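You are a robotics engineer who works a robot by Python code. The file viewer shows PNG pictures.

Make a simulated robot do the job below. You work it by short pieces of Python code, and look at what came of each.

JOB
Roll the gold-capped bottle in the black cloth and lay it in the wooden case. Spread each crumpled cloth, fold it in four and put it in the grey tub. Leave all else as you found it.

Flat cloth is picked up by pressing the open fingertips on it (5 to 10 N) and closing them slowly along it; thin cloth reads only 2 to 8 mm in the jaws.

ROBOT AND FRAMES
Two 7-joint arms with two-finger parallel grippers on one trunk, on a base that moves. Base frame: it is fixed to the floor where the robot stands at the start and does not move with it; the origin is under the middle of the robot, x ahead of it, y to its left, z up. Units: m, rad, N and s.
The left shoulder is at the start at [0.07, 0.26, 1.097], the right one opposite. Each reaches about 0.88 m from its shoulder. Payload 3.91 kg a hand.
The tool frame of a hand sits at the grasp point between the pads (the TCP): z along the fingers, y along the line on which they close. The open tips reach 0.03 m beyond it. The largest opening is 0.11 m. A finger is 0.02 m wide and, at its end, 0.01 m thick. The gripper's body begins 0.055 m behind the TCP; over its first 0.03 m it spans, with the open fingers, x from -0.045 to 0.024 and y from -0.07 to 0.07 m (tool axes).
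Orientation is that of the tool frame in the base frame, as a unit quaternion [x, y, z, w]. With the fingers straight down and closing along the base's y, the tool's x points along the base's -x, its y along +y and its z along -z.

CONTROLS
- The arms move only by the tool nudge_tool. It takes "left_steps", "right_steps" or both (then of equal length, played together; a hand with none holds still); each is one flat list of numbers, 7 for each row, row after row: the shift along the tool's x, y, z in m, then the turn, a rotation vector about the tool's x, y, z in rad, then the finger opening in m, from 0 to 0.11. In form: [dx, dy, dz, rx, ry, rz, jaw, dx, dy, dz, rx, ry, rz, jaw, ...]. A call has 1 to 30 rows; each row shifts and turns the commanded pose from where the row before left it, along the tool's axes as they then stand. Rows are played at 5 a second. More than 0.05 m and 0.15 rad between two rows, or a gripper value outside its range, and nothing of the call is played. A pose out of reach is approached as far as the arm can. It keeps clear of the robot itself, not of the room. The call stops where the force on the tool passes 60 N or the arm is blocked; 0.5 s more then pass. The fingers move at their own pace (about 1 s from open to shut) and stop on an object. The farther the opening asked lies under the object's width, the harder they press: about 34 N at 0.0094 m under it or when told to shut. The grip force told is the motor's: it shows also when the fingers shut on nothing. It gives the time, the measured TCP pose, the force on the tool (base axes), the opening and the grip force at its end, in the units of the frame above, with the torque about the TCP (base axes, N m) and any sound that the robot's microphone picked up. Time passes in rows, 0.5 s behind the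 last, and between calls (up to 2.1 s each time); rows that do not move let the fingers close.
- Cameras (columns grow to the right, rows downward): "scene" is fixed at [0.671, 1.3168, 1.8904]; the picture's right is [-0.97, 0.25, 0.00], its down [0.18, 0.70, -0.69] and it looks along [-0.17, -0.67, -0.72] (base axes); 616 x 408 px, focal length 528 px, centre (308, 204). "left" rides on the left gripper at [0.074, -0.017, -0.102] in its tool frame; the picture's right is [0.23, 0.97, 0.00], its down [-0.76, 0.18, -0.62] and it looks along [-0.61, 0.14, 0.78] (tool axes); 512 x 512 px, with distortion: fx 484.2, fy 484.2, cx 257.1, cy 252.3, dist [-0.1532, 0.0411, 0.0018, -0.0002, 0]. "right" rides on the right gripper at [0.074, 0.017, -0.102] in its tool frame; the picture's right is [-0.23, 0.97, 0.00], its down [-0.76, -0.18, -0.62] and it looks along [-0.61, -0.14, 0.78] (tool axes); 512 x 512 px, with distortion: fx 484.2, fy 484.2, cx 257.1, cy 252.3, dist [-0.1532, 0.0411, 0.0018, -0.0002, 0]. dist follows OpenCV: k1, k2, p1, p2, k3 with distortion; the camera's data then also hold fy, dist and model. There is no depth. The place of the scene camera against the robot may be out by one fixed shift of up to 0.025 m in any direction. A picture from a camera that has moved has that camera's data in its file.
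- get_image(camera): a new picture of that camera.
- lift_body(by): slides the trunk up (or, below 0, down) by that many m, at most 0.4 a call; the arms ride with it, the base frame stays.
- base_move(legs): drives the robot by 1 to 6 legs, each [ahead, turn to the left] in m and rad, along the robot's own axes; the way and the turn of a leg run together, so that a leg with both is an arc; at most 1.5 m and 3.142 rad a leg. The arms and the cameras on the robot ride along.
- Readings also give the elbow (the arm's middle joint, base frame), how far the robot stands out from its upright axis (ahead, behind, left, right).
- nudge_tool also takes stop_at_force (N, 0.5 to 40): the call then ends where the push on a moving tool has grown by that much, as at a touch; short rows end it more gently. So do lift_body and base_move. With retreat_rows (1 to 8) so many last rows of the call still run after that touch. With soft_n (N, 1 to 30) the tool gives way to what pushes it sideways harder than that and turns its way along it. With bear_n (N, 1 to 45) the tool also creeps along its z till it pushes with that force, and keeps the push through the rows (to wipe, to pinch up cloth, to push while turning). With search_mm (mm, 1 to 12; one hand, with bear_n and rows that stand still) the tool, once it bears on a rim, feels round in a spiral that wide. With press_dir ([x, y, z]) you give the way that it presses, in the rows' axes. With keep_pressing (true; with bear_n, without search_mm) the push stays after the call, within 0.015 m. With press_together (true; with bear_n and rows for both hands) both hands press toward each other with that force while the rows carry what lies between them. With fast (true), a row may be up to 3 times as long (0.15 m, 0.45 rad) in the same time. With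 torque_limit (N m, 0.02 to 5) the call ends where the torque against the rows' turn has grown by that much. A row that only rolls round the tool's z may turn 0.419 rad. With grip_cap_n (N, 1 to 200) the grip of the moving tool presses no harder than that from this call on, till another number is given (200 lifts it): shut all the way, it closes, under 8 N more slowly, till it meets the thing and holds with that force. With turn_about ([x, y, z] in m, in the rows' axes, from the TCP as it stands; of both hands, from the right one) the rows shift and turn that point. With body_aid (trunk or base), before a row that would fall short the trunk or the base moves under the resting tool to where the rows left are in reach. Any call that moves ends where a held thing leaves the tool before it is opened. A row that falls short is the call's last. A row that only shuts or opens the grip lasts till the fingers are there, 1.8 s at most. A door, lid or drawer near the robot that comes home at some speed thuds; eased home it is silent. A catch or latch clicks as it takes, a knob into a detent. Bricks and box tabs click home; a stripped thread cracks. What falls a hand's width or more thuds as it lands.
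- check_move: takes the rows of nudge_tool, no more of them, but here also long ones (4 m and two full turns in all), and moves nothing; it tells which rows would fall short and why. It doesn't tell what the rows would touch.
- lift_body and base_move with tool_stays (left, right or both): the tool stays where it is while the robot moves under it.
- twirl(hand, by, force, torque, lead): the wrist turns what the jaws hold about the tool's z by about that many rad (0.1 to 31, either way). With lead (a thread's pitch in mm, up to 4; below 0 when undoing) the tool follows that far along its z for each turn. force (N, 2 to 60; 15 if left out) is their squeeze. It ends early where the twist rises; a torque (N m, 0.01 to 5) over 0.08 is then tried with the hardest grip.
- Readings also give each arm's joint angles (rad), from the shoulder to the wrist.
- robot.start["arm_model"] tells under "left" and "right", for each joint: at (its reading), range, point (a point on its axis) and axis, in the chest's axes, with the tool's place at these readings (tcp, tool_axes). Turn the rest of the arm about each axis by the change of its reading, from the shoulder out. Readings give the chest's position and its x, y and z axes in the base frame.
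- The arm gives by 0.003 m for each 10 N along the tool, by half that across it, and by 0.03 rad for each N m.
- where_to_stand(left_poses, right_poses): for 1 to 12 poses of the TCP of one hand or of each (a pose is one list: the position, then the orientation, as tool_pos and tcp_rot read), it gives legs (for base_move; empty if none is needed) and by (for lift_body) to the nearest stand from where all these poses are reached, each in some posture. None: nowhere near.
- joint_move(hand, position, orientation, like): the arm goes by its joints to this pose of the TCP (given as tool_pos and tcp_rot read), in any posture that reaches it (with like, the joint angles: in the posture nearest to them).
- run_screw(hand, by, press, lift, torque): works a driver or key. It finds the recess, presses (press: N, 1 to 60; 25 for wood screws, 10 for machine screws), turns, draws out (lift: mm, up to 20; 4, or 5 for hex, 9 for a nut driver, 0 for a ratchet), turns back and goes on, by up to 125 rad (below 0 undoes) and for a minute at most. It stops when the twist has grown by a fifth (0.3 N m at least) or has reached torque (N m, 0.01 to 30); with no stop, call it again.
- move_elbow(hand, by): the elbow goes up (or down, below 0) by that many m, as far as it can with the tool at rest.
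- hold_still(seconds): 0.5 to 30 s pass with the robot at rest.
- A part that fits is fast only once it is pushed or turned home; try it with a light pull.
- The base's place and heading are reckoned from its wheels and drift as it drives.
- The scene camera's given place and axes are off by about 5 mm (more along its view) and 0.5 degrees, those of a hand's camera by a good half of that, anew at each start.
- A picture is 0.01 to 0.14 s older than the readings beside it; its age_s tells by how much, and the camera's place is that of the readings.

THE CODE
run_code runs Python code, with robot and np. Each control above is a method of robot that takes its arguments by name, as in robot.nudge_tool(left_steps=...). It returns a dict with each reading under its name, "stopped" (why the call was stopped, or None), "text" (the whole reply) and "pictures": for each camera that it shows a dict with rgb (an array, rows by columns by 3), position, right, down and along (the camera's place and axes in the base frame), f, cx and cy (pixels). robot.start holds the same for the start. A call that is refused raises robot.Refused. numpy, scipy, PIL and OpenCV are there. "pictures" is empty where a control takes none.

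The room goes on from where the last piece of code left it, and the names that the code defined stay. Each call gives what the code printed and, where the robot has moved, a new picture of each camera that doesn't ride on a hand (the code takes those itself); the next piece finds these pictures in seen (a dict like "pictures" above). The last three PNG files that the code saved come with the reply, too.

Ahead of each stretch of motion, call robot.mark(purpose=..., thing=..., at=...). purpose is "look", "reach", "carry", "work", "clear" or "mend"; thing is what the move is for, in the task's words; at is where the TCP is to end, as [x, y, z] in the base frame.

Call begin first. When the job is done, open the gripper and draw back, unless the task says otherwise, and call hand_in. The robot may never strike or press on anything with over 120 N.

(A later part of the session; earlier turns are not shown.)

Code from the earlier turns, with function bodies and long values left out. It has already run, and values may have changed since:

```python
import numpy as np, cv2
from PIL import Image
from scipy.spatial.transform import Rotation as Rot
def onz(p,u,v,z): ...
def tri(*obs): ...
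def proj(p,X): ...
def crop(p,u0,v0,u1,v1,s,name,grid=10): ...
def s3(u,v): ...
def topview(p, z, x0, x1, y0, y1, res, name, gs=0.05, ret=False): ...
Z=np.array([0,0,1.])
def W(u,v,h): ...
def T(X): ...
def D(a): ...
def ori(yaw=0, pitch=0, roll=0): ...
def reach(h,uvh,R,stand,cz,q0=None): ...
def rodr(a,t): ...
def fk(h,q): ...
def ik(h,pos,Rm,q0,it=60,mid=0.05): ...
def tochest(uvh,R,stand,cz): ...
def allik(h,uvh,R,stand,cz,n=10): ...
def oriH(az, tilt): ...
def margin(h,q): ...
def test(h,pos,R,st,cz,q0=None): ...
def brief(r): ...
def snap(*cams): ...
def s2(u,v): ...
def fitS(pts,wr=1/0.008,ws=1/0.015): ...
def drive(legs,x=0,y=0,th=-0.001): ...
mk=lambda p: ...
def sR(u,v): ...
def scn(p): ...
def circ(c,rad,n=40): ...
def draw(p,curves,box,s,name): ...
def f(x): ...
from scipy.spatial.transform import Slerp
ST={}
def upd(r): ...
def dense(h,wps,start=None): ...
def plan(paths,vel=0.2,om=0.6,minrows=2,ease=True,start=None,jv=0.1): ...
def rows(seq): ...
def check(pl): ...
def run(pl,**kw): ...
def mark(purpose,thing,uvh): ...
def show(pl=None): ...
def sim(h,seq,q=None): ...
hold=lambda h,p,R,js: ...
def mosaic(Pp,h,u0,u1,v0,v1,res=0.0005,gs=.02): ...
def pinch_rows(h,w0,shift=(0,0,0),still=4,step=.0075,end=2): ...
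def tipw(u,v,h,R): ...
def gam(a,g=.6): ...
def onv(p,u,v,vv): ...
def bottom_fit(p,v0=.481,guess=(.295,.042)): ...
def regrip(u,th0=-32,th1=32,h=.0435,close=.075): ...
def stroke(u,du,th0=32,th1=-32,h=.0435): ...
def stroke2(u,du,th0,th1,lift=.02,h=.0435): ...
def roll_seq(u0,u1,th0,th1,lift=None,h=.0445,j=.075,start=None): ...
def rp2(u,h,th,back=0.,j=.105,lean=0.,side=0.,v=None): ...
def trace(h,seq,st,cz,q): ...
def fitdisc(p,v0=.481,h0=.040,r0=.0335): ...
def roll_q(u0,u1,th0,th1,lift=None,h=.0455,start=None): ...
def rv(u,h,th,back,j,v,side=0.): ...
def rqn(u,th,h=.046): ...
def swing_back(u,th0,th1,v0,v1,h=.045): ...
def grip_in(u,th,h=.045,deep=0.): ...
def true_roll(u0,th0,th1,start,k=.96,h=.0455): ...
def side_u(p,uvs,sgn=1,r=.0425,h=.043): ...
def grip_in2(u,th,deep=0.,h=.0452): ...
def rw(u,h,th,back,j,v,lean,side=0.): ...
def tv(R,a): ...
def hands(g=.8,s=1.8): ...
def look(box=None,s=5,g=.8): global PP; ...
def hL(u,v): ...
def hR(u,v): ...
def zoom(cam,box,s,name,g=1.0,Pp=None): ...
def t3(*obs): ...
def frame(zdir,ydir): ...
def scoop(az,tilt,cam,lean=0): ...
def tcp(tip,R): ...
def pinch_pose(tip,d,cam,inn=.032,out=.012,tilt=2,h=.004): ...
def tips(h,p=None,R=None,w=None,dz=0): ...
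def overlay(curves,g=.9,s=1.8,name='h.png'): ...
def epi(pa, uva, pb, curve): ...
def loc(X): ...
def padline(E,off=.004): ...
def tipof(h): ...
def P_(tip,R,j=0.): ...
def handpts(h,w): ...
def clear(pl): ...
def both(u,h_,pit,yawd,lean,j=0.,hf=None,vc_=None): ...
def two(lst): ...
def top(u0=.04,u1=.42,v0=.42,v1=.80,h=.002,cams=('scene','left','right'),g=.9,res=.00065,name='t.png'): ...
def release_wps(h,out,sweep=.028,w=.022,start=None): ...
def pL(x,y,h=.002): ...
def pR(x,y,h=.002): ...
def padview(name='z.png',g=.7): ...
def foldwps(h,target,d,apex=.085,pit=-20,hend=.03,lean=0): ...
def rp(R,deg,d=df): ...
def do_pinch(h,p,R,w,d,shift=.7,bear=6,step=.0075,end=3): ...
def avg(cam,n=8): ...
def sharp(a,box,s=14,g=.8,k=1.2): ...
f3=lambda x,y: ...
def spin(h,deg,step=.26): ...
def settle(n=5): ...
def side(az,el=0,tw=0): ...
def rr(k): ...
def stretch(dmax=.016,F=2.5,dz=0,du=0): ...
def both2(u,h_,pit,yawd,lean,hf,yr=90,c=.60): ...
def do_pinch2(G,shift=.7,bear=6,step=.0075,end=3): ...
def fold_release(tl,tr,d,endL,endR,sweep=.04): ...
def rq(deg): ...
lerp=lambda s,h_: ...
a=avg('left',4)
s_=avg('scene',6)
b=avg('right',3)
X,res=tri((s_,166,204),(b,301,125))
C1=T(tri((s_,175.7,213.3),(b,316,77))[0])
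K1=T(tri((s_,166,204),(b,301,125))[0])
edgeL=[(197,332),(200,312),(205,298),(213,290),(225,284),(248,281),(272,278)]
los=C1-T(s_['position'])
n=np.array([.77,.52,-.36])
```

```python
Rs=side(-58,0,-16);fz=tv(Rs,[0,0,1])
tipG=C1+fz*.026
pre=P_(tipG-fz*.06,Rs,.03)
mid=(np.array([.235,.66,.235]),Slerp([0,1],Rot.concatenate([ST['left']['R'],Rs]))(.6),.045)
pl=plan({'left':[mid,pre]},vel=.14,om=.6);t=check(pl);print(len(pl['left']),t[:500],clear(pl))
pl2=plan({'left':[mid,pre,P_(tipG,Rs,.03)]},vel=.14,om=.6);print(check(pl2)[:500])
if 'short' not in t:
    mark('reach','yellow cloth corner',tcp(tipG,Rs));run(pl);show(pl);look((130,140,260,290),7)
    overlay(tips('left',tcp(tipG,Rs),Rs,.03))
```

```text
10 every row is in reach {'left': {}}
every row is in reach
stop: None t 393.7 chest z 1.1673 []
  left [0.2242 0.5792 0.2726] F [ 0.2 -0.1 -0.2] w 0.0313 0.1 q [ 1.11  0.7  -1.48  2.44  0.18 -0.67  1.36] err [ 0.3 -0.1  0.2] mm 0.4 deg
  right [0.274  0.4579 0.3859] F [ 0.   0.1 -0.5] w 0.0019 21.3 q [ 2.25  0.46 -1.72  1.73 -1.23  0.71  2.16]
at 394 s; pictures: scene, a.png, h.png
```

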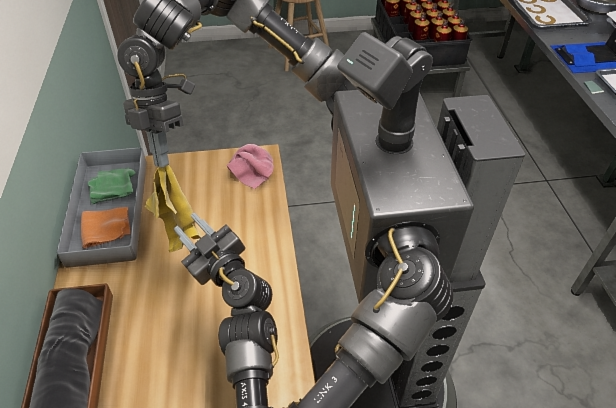

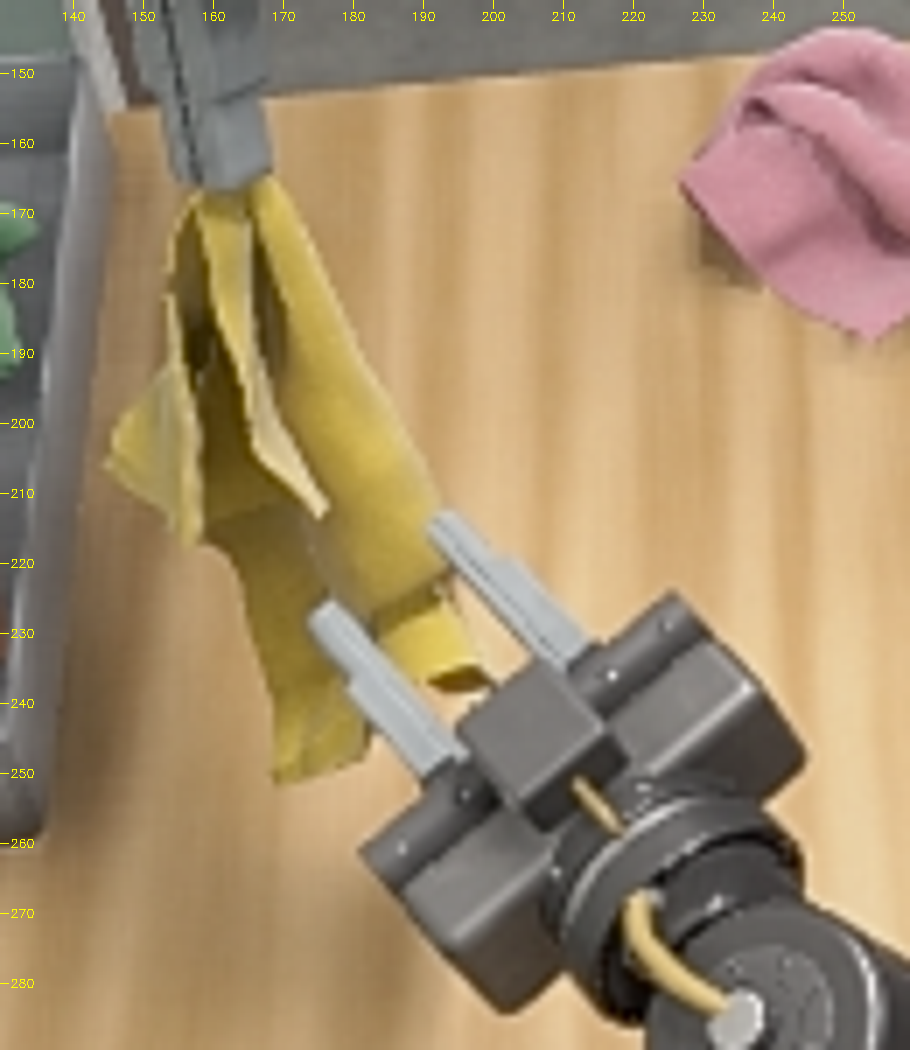

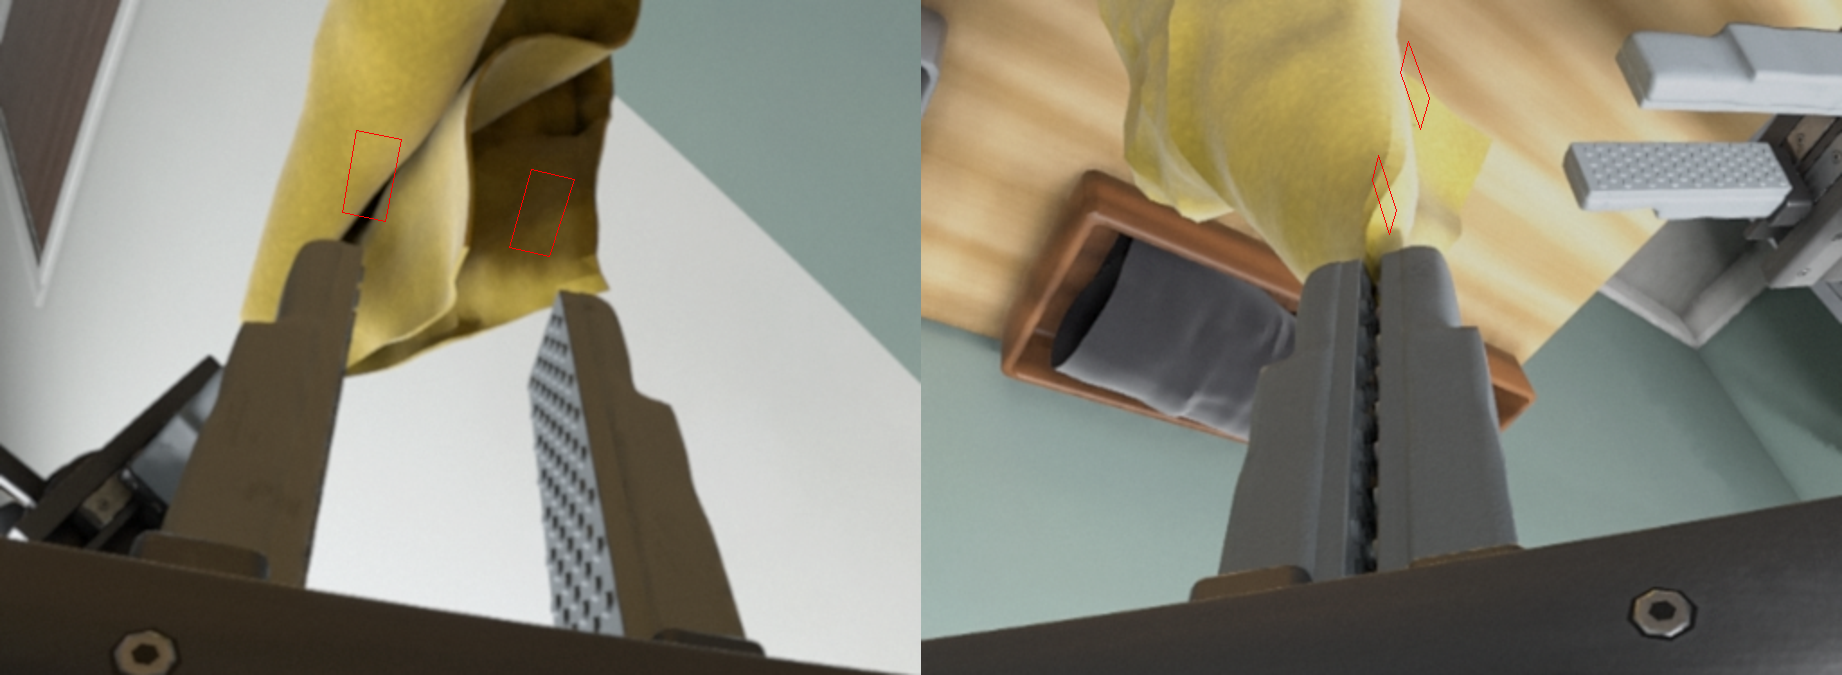

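```python
print(proj(PP['left'],W(*C1)[None])*1.8, t3((PP['left'],467/1.8,246/1.8),(PP['right'],316,77)))
pl=plan({'left':[P_(tipG,Rs,.026)]},vel=.09)
sq={'left':pl['left']+[(pl['left'][-1][0],Rs,j) for j in(.012,0,0)]}
run(sq);show(sq);look((130,140,260,290),7)
```

```text
[[455.98337911 241.61885183]] (array([0.2581, 0.5272, 0.2709]), array([0.8, 0.8]))
stop: None t 396.2 chest z 1.1668 []
  left [0.2558 0.528  0.2719] F [0.1 0.1 0.1] w 0.0019 33.8 q [ 1.16  0.54 -1.49  2.28  0.17 -0.68  1.38] err [ 0.1 -0.5 -0.5] mm 0.3 deg
  right [0.2742 0.4578 0.3858] F [ 0.2  0.1 -0.5] w 0.0019 21.8 q [ 2.26  0.46 -1.72  1.73 -1.23  0.71  2.16]
at 396 s; pictures: scene, h.png, a.png
```

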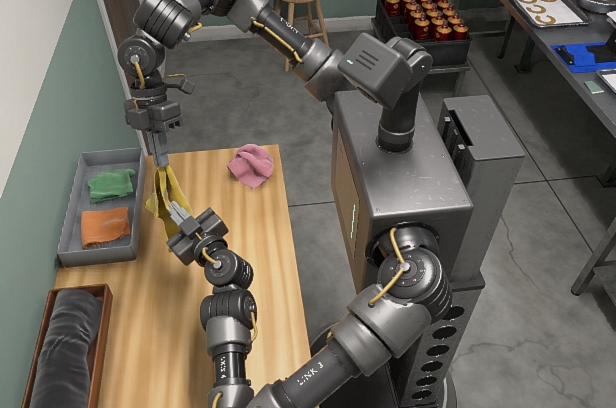

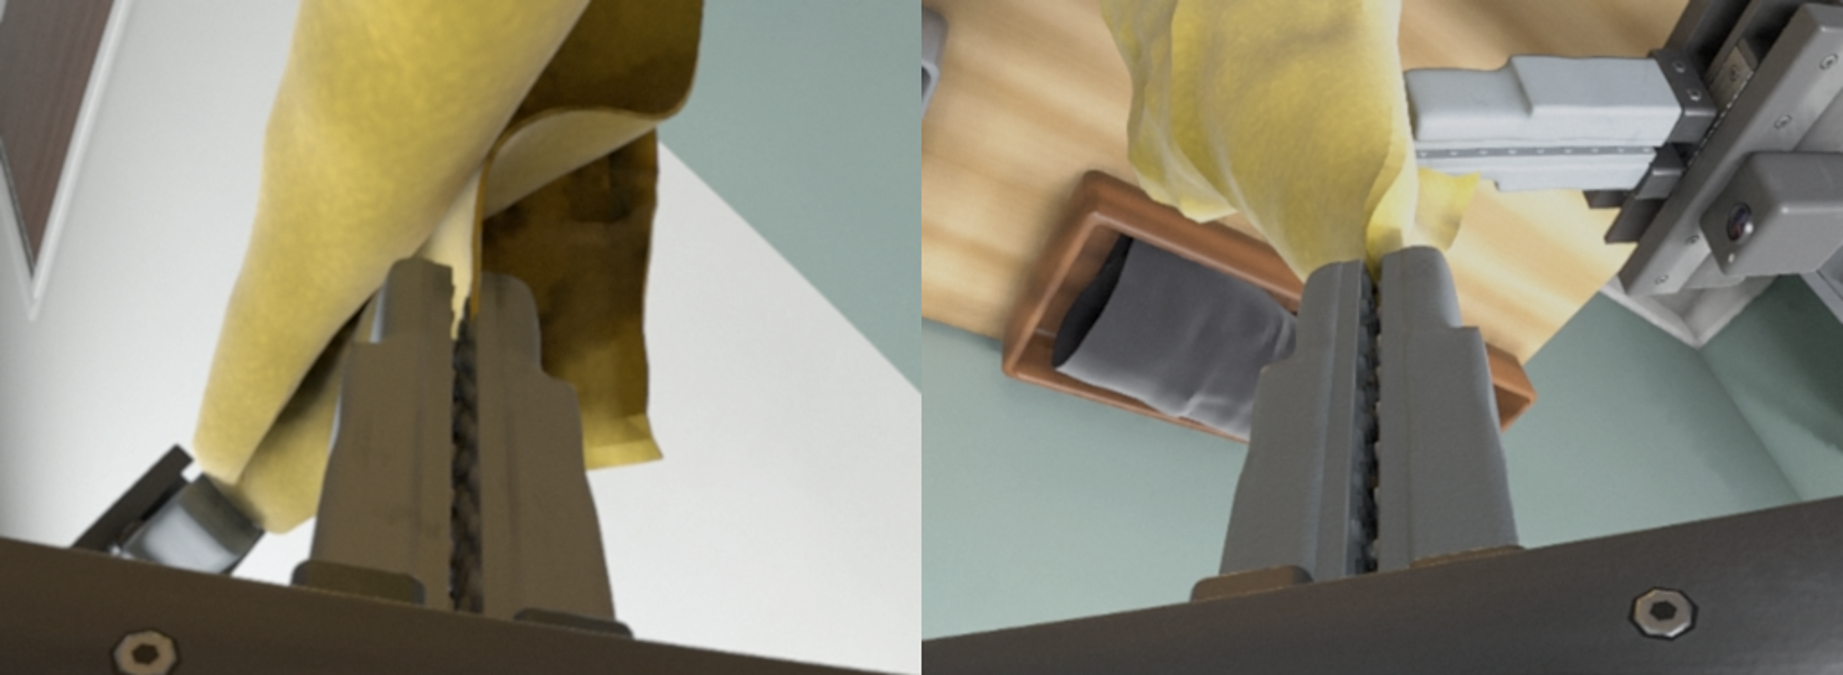

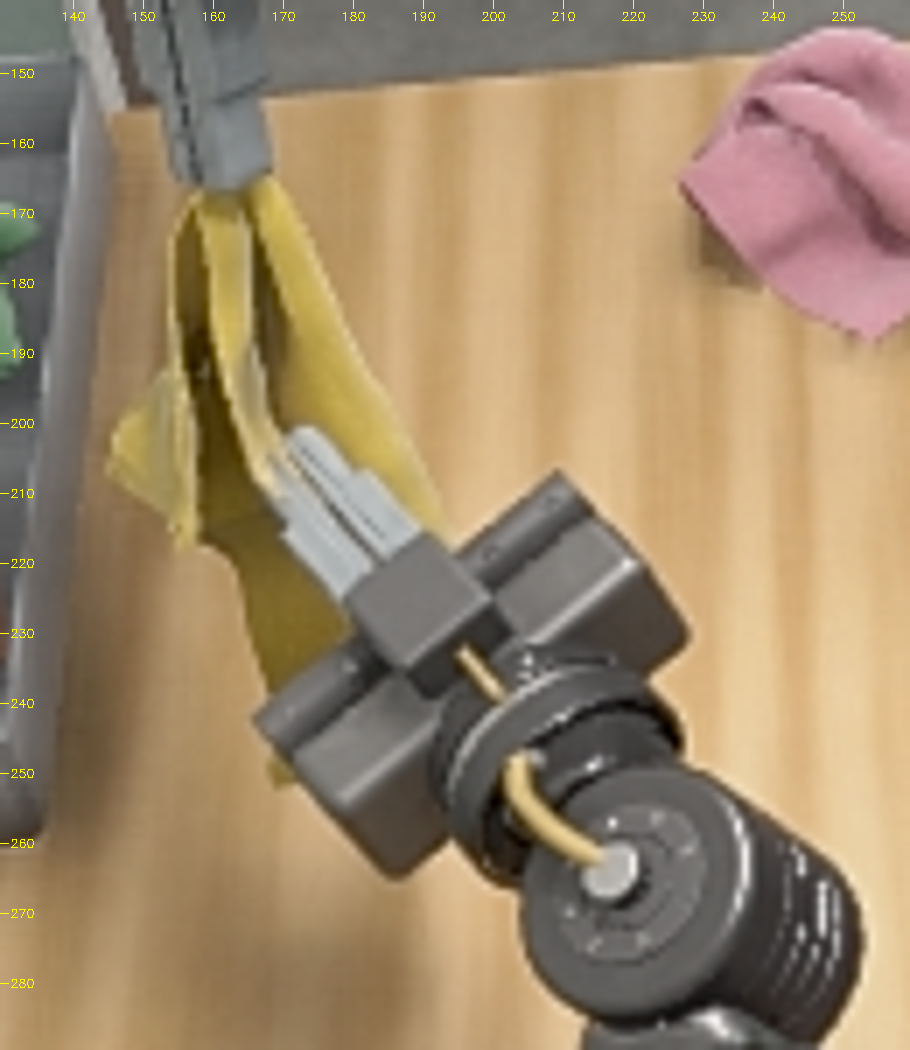

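```python
Rr=ST['right']['R'];tr=tipof('right');tl=tipof('left')
Rl1=ori(-90,0,-20);sl=Slerp([0,1],Rot.concatenate([Rs,Rl1]))
Rr1=ori(90,0,58);sr=Slerp([0,1],Rot.concatenate([Rr,Rr1]))
wl=[P_(tl+[0,.004,.003],Rs,0),P_(tl+[0,.02,.025],sl(.1),0),P_((.275,.59,.34),sl(.55),0),P_((.275,.645,.36),Rl1,0)]
wr=[P_(tr+[0,-.002,-.004],Rr,.025),P_(tr+[0,-.03,.005],sr(.1),.04),(np.array([.265,.385,.30]),sr(.55),.06),(np.array([.26,.385,.185]),Rr1,.07)]
pl=plan({'left':wl,'right':wr},vel=.15,om=.6,jv=.04);t=check(pl);print(len(pl['left']),t[:500],clear(pl))
if 'short' not in t:
    mark('work','yellow cloth (hang it by its true corner)',pl['left'][-1][0]);run(pl);show(pl);settle(7);look((110,170,260,340),6)
```

```text
18 every row is in reach {'left': {}, 'right': {}}
stop: None t 400.5 chest z 1.1667 []
  left [0.2758 0.6557 0.3879] F [ 0.  -0.3 -0.3] w 0.0019 33.9 q [ 2.29  0.4  -1.79  1.7  -1.13  0.74  1.51] err [ 0.8  0.5 -0.3] mm 0.3 deg
  right [0.2593 0.3844 0.1851] F [ 1.   0.  -0.1] w 0.071 0.0 q [ 1.63  1.03 -1.79  2.   -0.5   0.47  1.19] err [-0.7 -0.6  0.1] mm 0.4 deg
changed px 91968
changed px 13621
changed px 12436
changed px 10567
changed px 4692
changed px 1878
at 406 s; pictures: scene, h.png, a.png
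```

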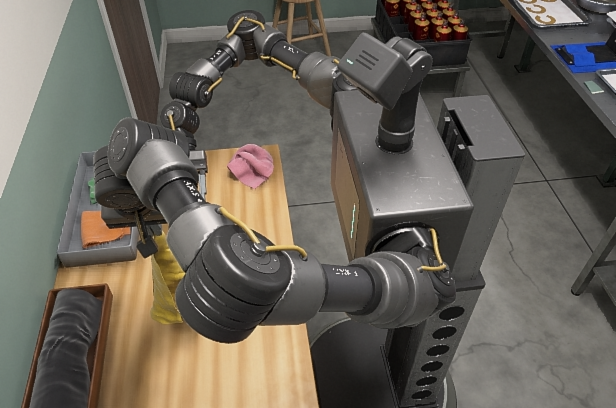

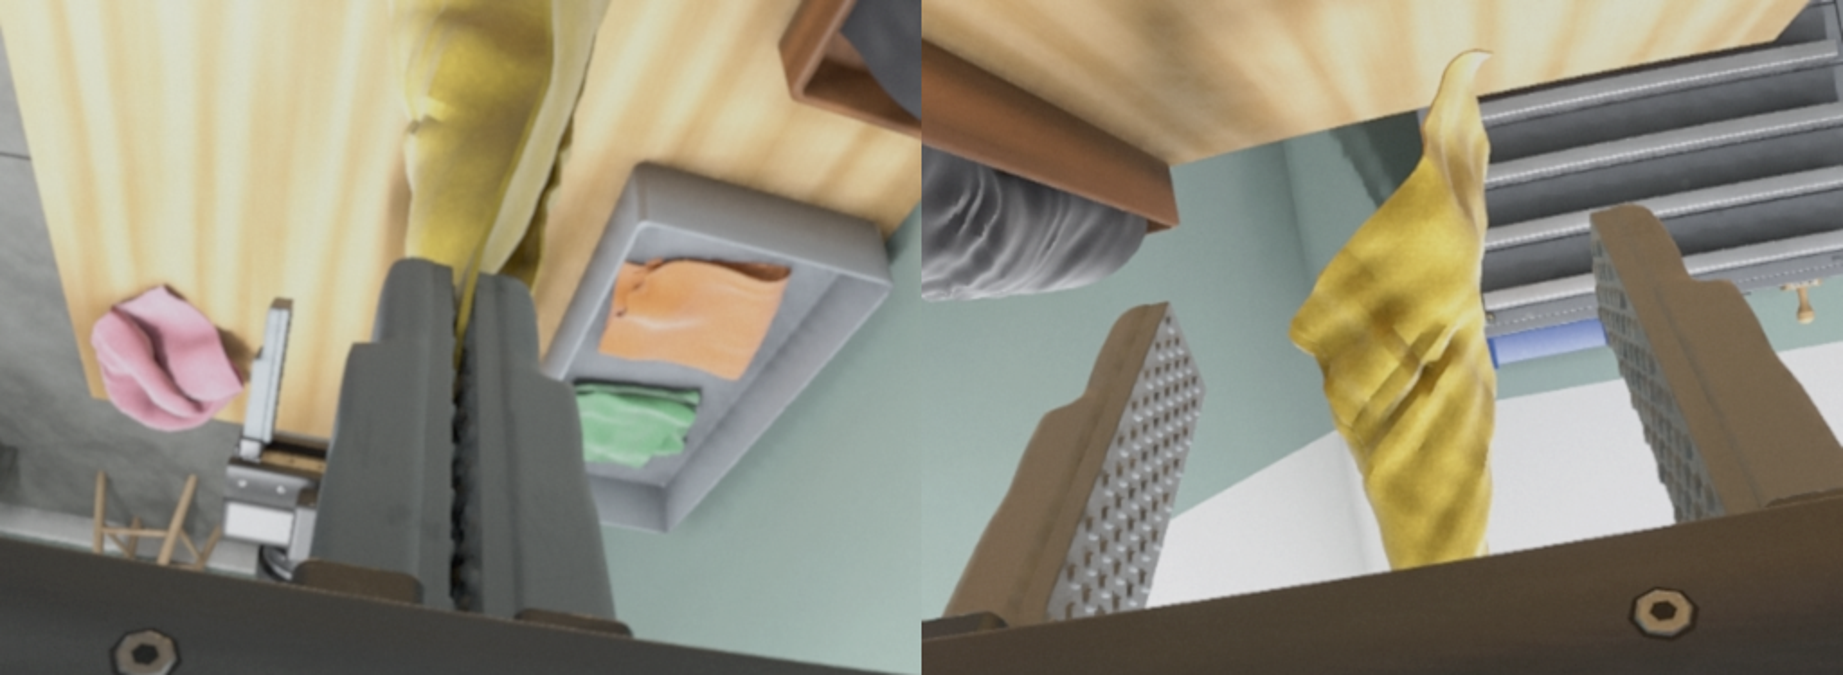

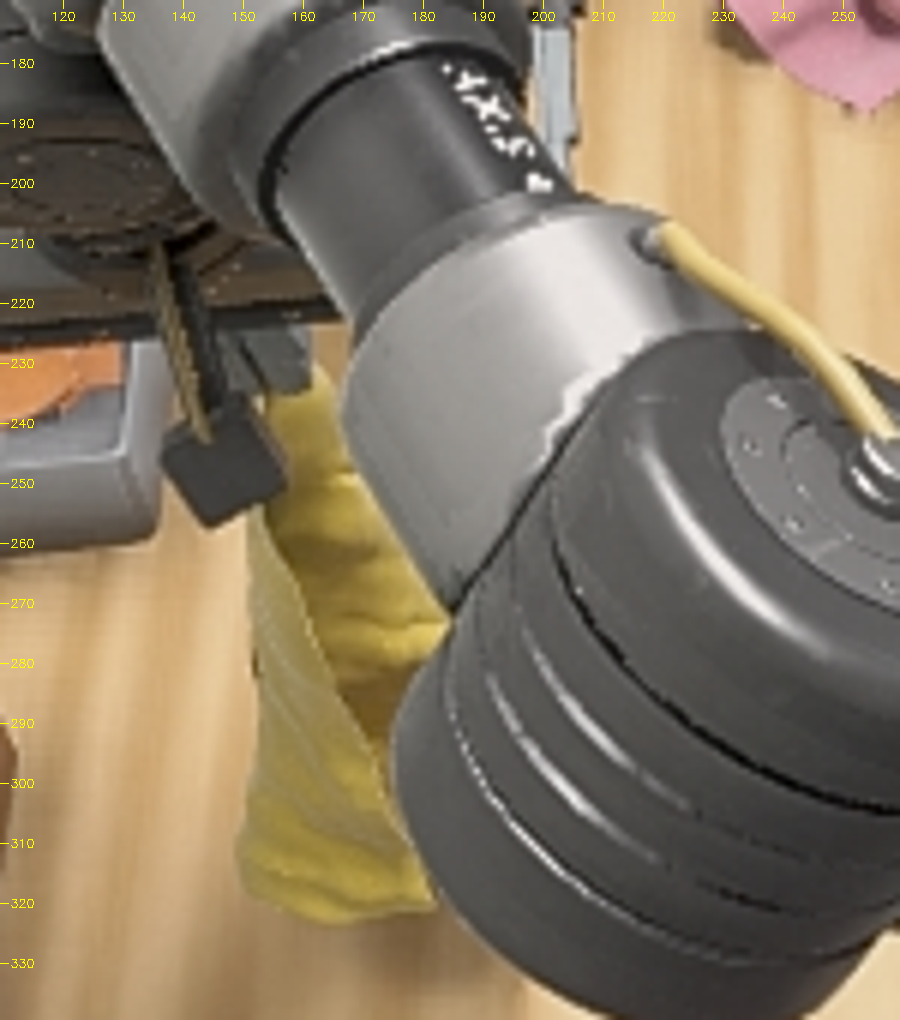

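```python
settle(6)
a=avg('left',3);s_=avg('scene',6);b=avg('right',4)
Image.fromarray(sharp(b['rgb'],(190,15,340,330),4,1.1,.8)).save('a.png')
Image.fromarray(sharp(s_['rgb'],(135,220,200,335),10,.9,1.)).save('b.png')
Image.fromarray(sharp(a['rgb'],(200,0,360,180),6,1.,.8)).save('h.png')
print(tipof('left'),T(a['position']),T(b['position']))
import re
print(robot.start['arm_model']['left'][-1] if isinstance(robot.start['arm_model']['left'],list) else list(robot.start['arm_model']['left'].keys()))
```

```text
changed px 1667
changed px 70235
changed px 68176
changed px 0
[0.27567558 0.64533889 0.35975468] [0.26014894 0.76031934 0.4574    ] [0.24121425 0.25926049 0.1769    ]
['at', 'range', 'point', 'axis', 'slides', 'tcp', 'tool_axes']
at 409 s; pictures: a.png, b.png, h.png
```

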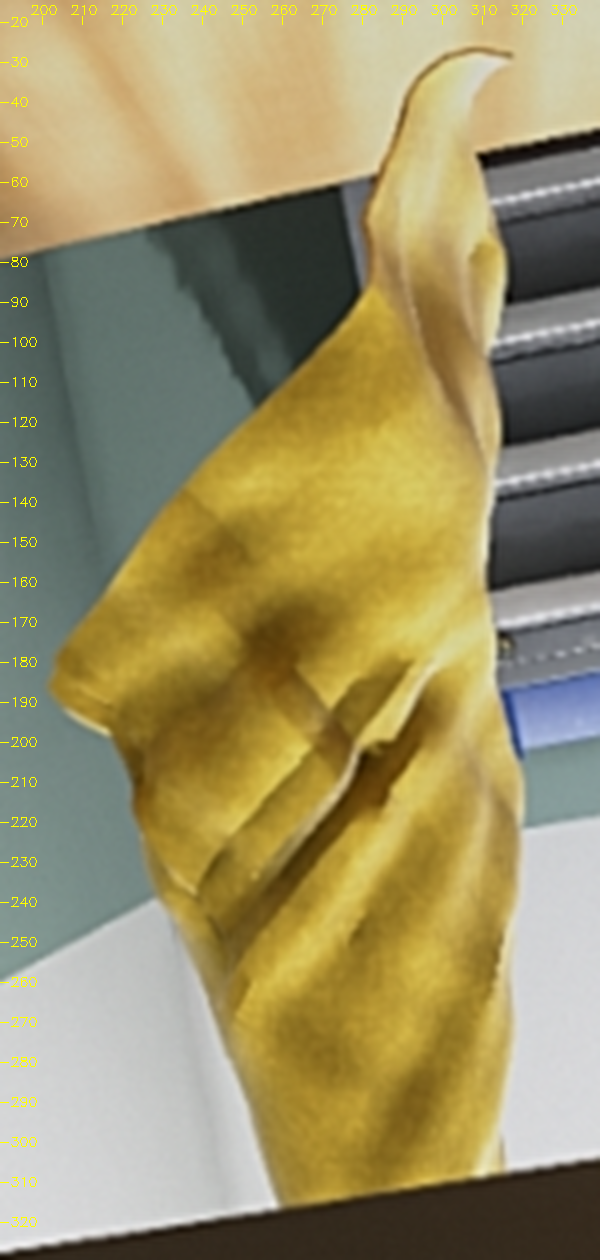

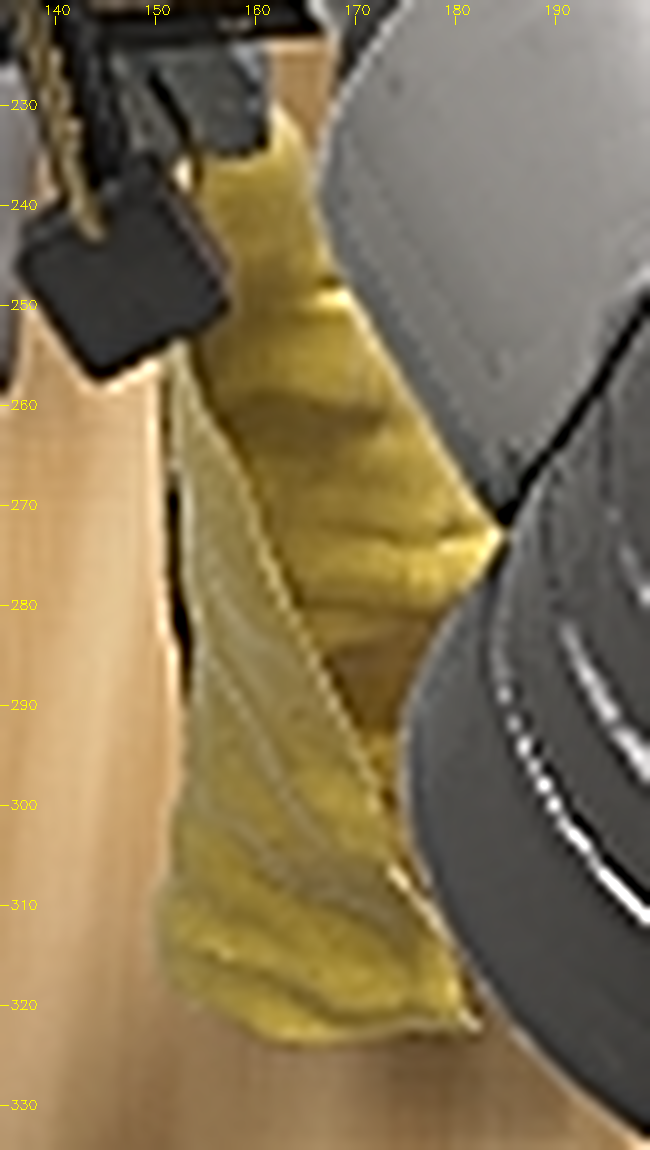

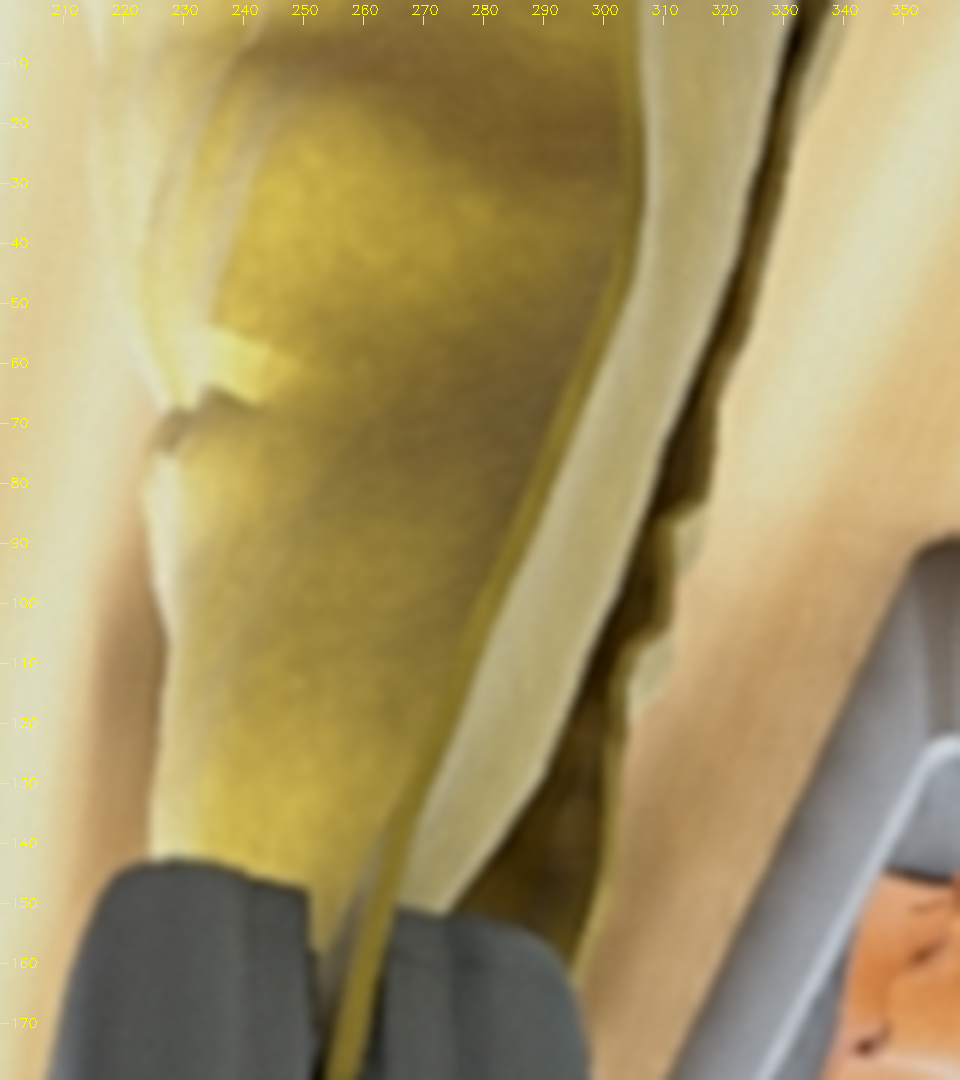

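```python
cs=[(150,255),(150.5,275),(152,290),(152,300)]
for p in [(202,185),(217,199),(224,222),(235,248),(248,275),(260,312)]: print(p,epi(b,p,s_,[(150,240)]+cs),epi(b,p,a,[(297,165),(303,120),(319,83),(330,30),(338,0),(360,-60),(380,-120)]))
print('bottom',onv(b,317,28,.64) if 'onv' in globals() else None)
for dg in(-75,-90,-110): print(dg,check(spin('left',dg))[:200])
```

```text
(202, 185) (array([0.3258, 0.6143, 0.157 ]), 0.1) (array([0.3238, 0.6062, 0.1574]), 0.1)
(217, 199) (array([0.3211, 0.6357, 0.1689]), 0.0) (array([0.321 , 0.6348, 0.169 ]), 0.0)
(224, 222) (array([0.3187, 0.6328, 0.1878]), 0.1) (array([0.3172, 0.6257, 0.1876]), 0.0)
(235, 248) (array([0.3149, 0.6374, 0.2099]), 0.1) (array([0.313 , 0.6271, 0.209 ]), 0.0)
(248, 275) (array([0.3101, 0.6441, 0.2342]), 0.0) (array([0.3084, 0.6347, 0.2327]), 0.0)
(260, 312) (array([0.305 , 0.636 , 0.2643]), 0.0) (array([0.3043, 0.6322, 0.2634]), 0.1)
bottom [0.21918541 0.64       0.05404034]
-75 every row is in reach
-90 every row is in reach
-110 every row is in reach
at 409 s; pictures: scene
```

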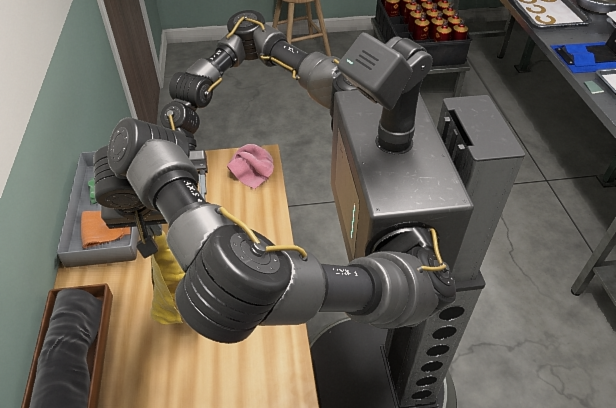

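```python
b0=b
mark('work','yellow cloth (turn its free edge to the other hand)',ST['left']['p'])
sq=spin('left',-100,step=.22);run(sq);show(sq);settle(9)
a=avg('left',2);s_=avg('scene',6);b=avg('right',4)
Image.fromarray(sharp(b['rgb'],(190,15,370,330),4,1.1,.8)).save('a.png')
Image.fromarray(sharp(s_['rgb'],(135,220,210,335),10,.9,1.)).save('b.png')
```

```text
stop: None t 411.4 chest z 1.1666 []
  left [0.2753 0.6558 0.3869] F [ 0.  -0.1 -0.4] w 0.0019 34.3 q [ 2.44  0.37 -2.05  1.74 -0.82  0.81 -0.13] err [-0.5  0.  -1. ] mm 0.2 deg
  right [0.2594 0.3844 0.1852] F [ 0.8 -0.1 -0.9] w 0.071 0.0 q [ 1.63  1.03 -1.79  2.   -0.5   0.47  1.19] 
changed px 217006
changed px 152008
changed px 7609
changed px 2425
changed px 9285
changed px 7845
changed px 1632
changed px 0
at 415 s; pictures: scene, h.png, a.png, b.png
```

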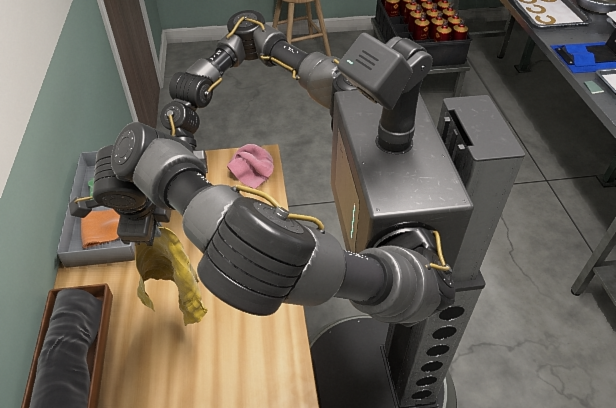

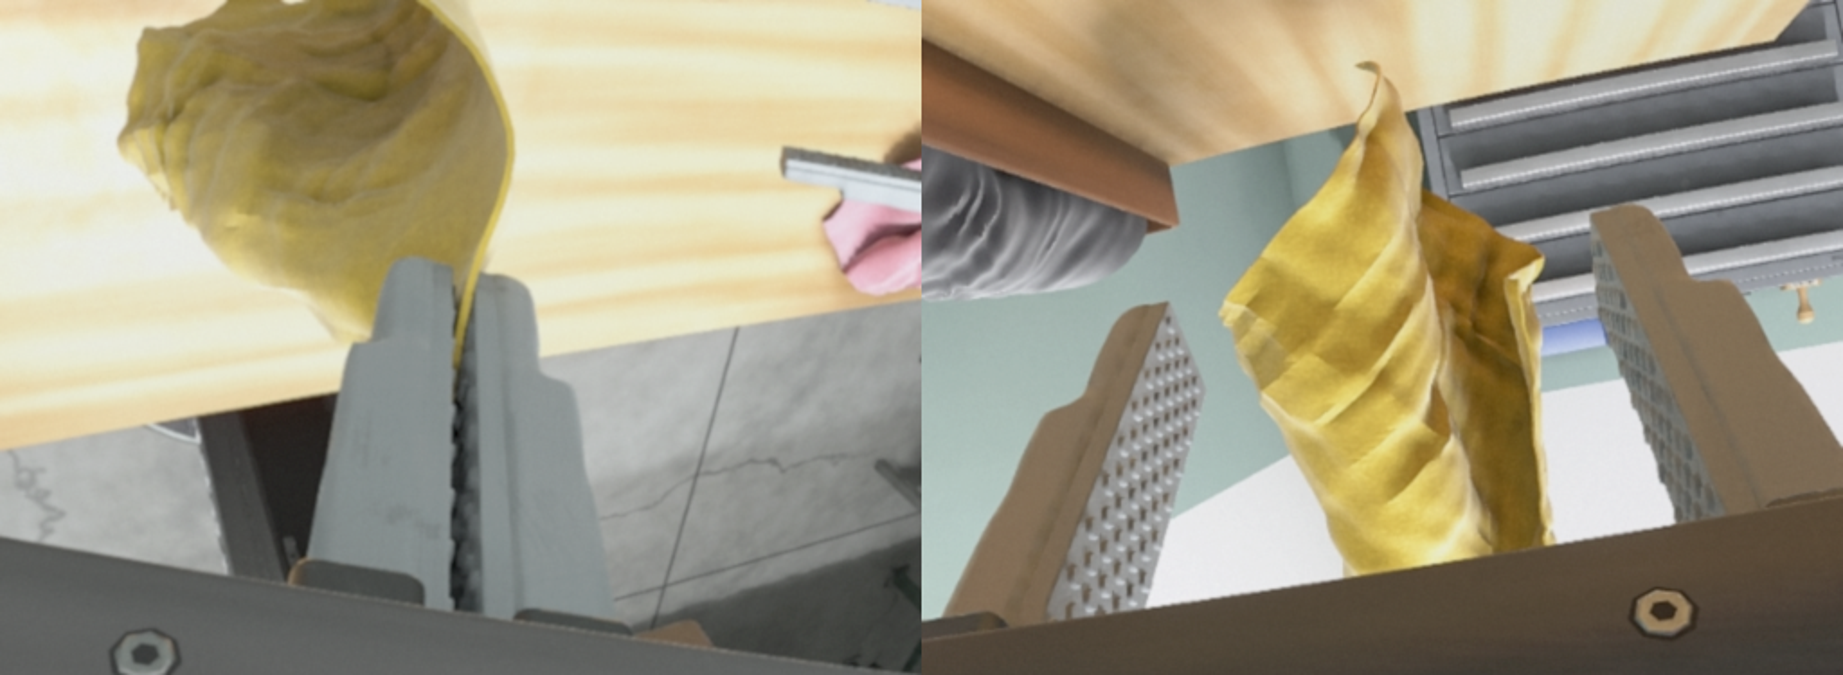

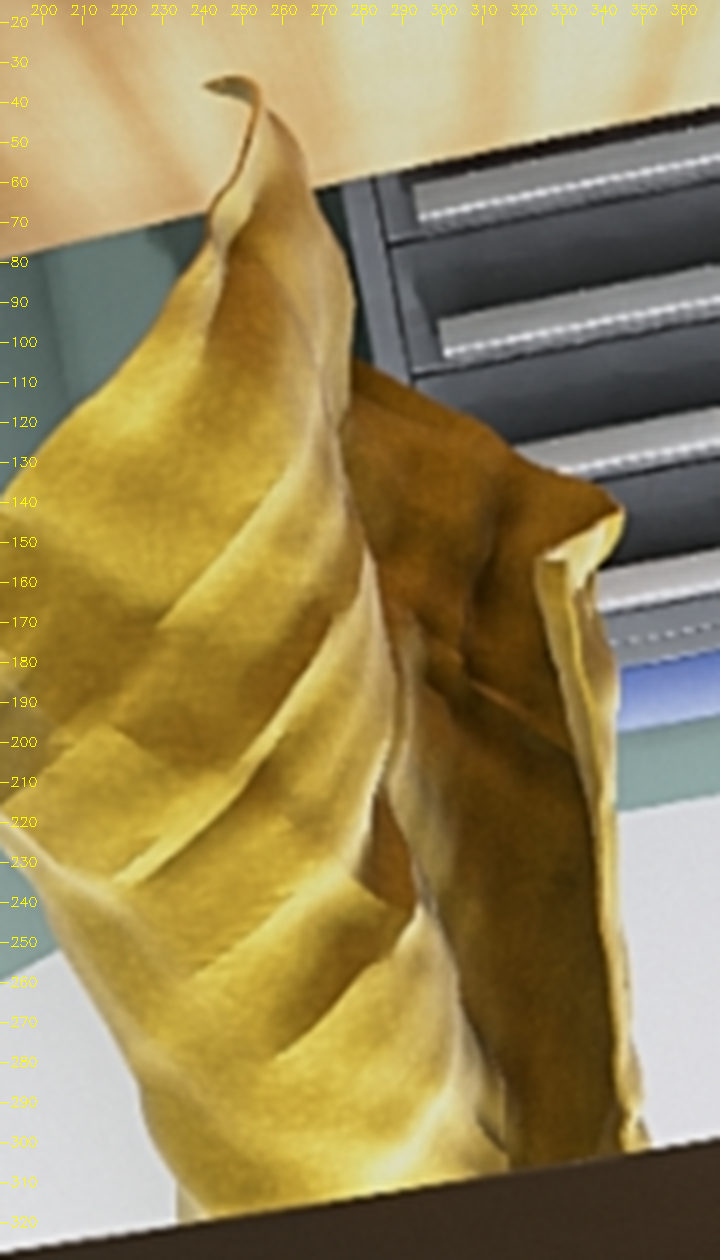

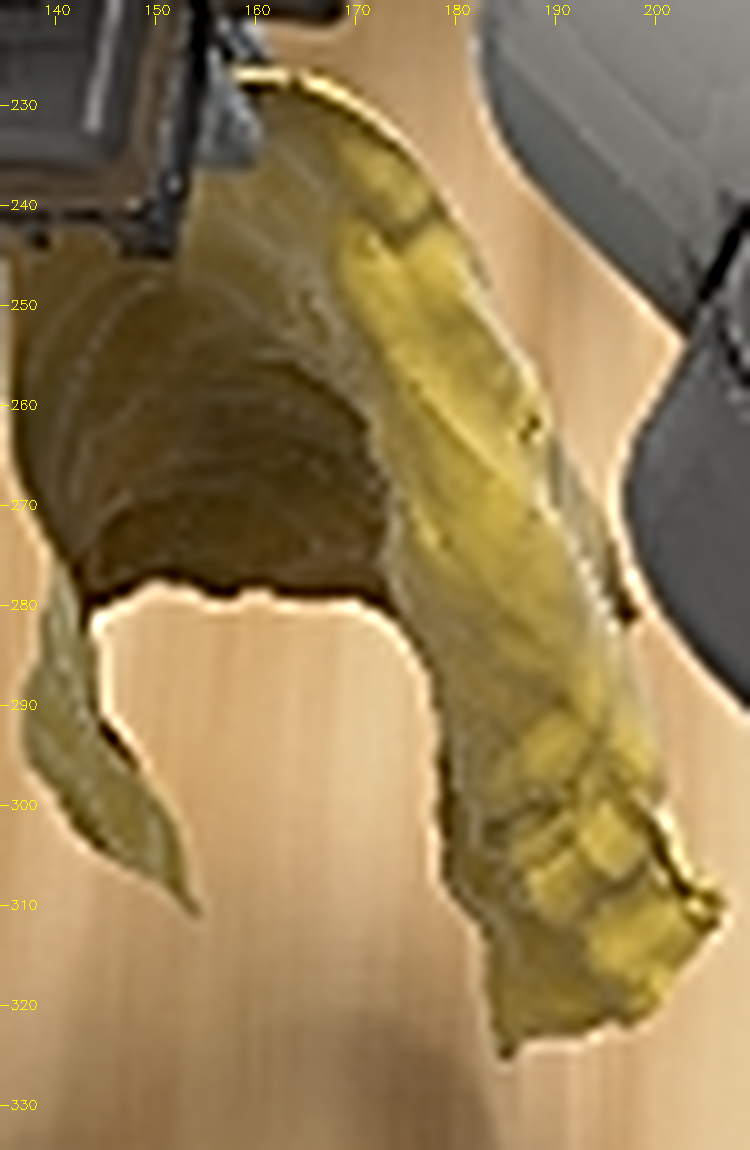

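```python
print('C2',t3((b,325,155.5),(s_,197.7,281.3)))
es=[(165,227.5),(172,231),(178,238),(183,248),(188,258),(192,266),(196,275),(197.7,281.3)]
for p in [(327,170),(331,190),(337,215),(340,245),(343,275),(346,300)]: print(p,epi(b,p,s_,es))
print('kink',t3((b,345,143),(s_,206,311)),epi(b,(345,143),s_,[(197.7,281.3),(199,290),(200,300),(206,311)]))
print('bottom',t3((b,241,36),(s_,185,325)))
print('C3',t3((b,167,175),(s_,154,311)))
print(tipof('left'))
```

```text
C2 (array([0.2312, 0.617 , 0.1533]), array([1.3, 1.3]))
(327, 170) (array([0.2333, 0.604 , 0.1646]), 0.0)
(331, 190) (array([0.2329, 0.6096, 0.1789]), 0.0)
(337, 215) (array([0.2317, 0.6188, 0.1978]), 0.0)
(340, 245) (array([0.2333, 0.6218, 0.2204]), 0.0)
(343, 275) (array([0.2349, 0.6259, 0.244 ]), 0.0)
(346, 300) (array([0.2359, 0.6309, 0.2647]), 0.0)
kink (array([0.2132, 0.6855, 0.1419]), array([1.2, 1.2])) (array([0.2132, 0.6855, 0.1419]), 1.2)
bottom (array([0.2765, 0.6516, 0.0424]), array([2.8, 2.8]))
C3 (array([0.3431, 0.6553, 0.133 ]), array([21., 21.]))
[0.27510705 0.64531569 0.35877887]
at 415 s; pictures: none, as the robot has not moved
```

```python
C2=np.array([.231,.611,.153])
for el in(-10,0):
    Rs=side(99,el,0);fz=tv(Rs,[0,0,1]);tipG=C2+[0,0,.013]+fz*.025
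    pre=P_(tipG-fz*.06,Rs,.03)
    pl2=plan({'right':[pre,P_(tipG,Rs,.03)]},vel=.14,om=.6);print(el,tv(Rs,[1,0,0]).round(2),len(pl2['right']),check(pl2)[:300],clear(pl2))
```

```text
-10 [-0.03  0.17 -0.98] 11 every row is in reach {'right': {}}
0 [ 0. -0. -1.] 11 every row is in reach {'right': {}}
at 415 s; pictures: scene
```

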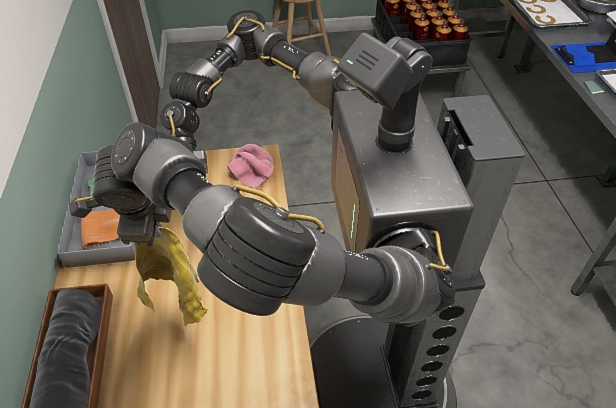

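```python
b1=b
Rs=side(99,-4,0);fz=tv(Rs,[0,0,1]);tipG=C2+[0,0,.013]+fz*.025
pl=plan({'right':[P_(tipG-fz*.065,Rs,.03)]},vel=.14,om=.6)
mark('reach','yellow cloth second corner',tcp(tipG,Rs));run(pl);show(pl);look((130,190,260,340),7)
overlay(tips('right',tcp(tipG,Rs),Rs,.03)+[np.array([W(*C2),W(*C2)+Z*.05])])
```

```text
stop: None t 417.6 chest z 1.1668 []
  left [0.2758 0.6563 0.3874] F [ 0.1 -0.1 -0.5] w 0.0019 34.1 q [ 2.44  0.37 -2.05  1.74 -0.82  0.82 -0.12] 
  right [0.241  0.5419 0.1606] F [ 0.9  0.6 -0.3] w 0.0293 0.0 q [ 1.15  0.69 -1.68  1.81  0.09  0.62  1.12] err [-0.9 -0.1 -0.5] mm 0.2 deg
at 418 s; pictures: scene, a.png, h.png
```

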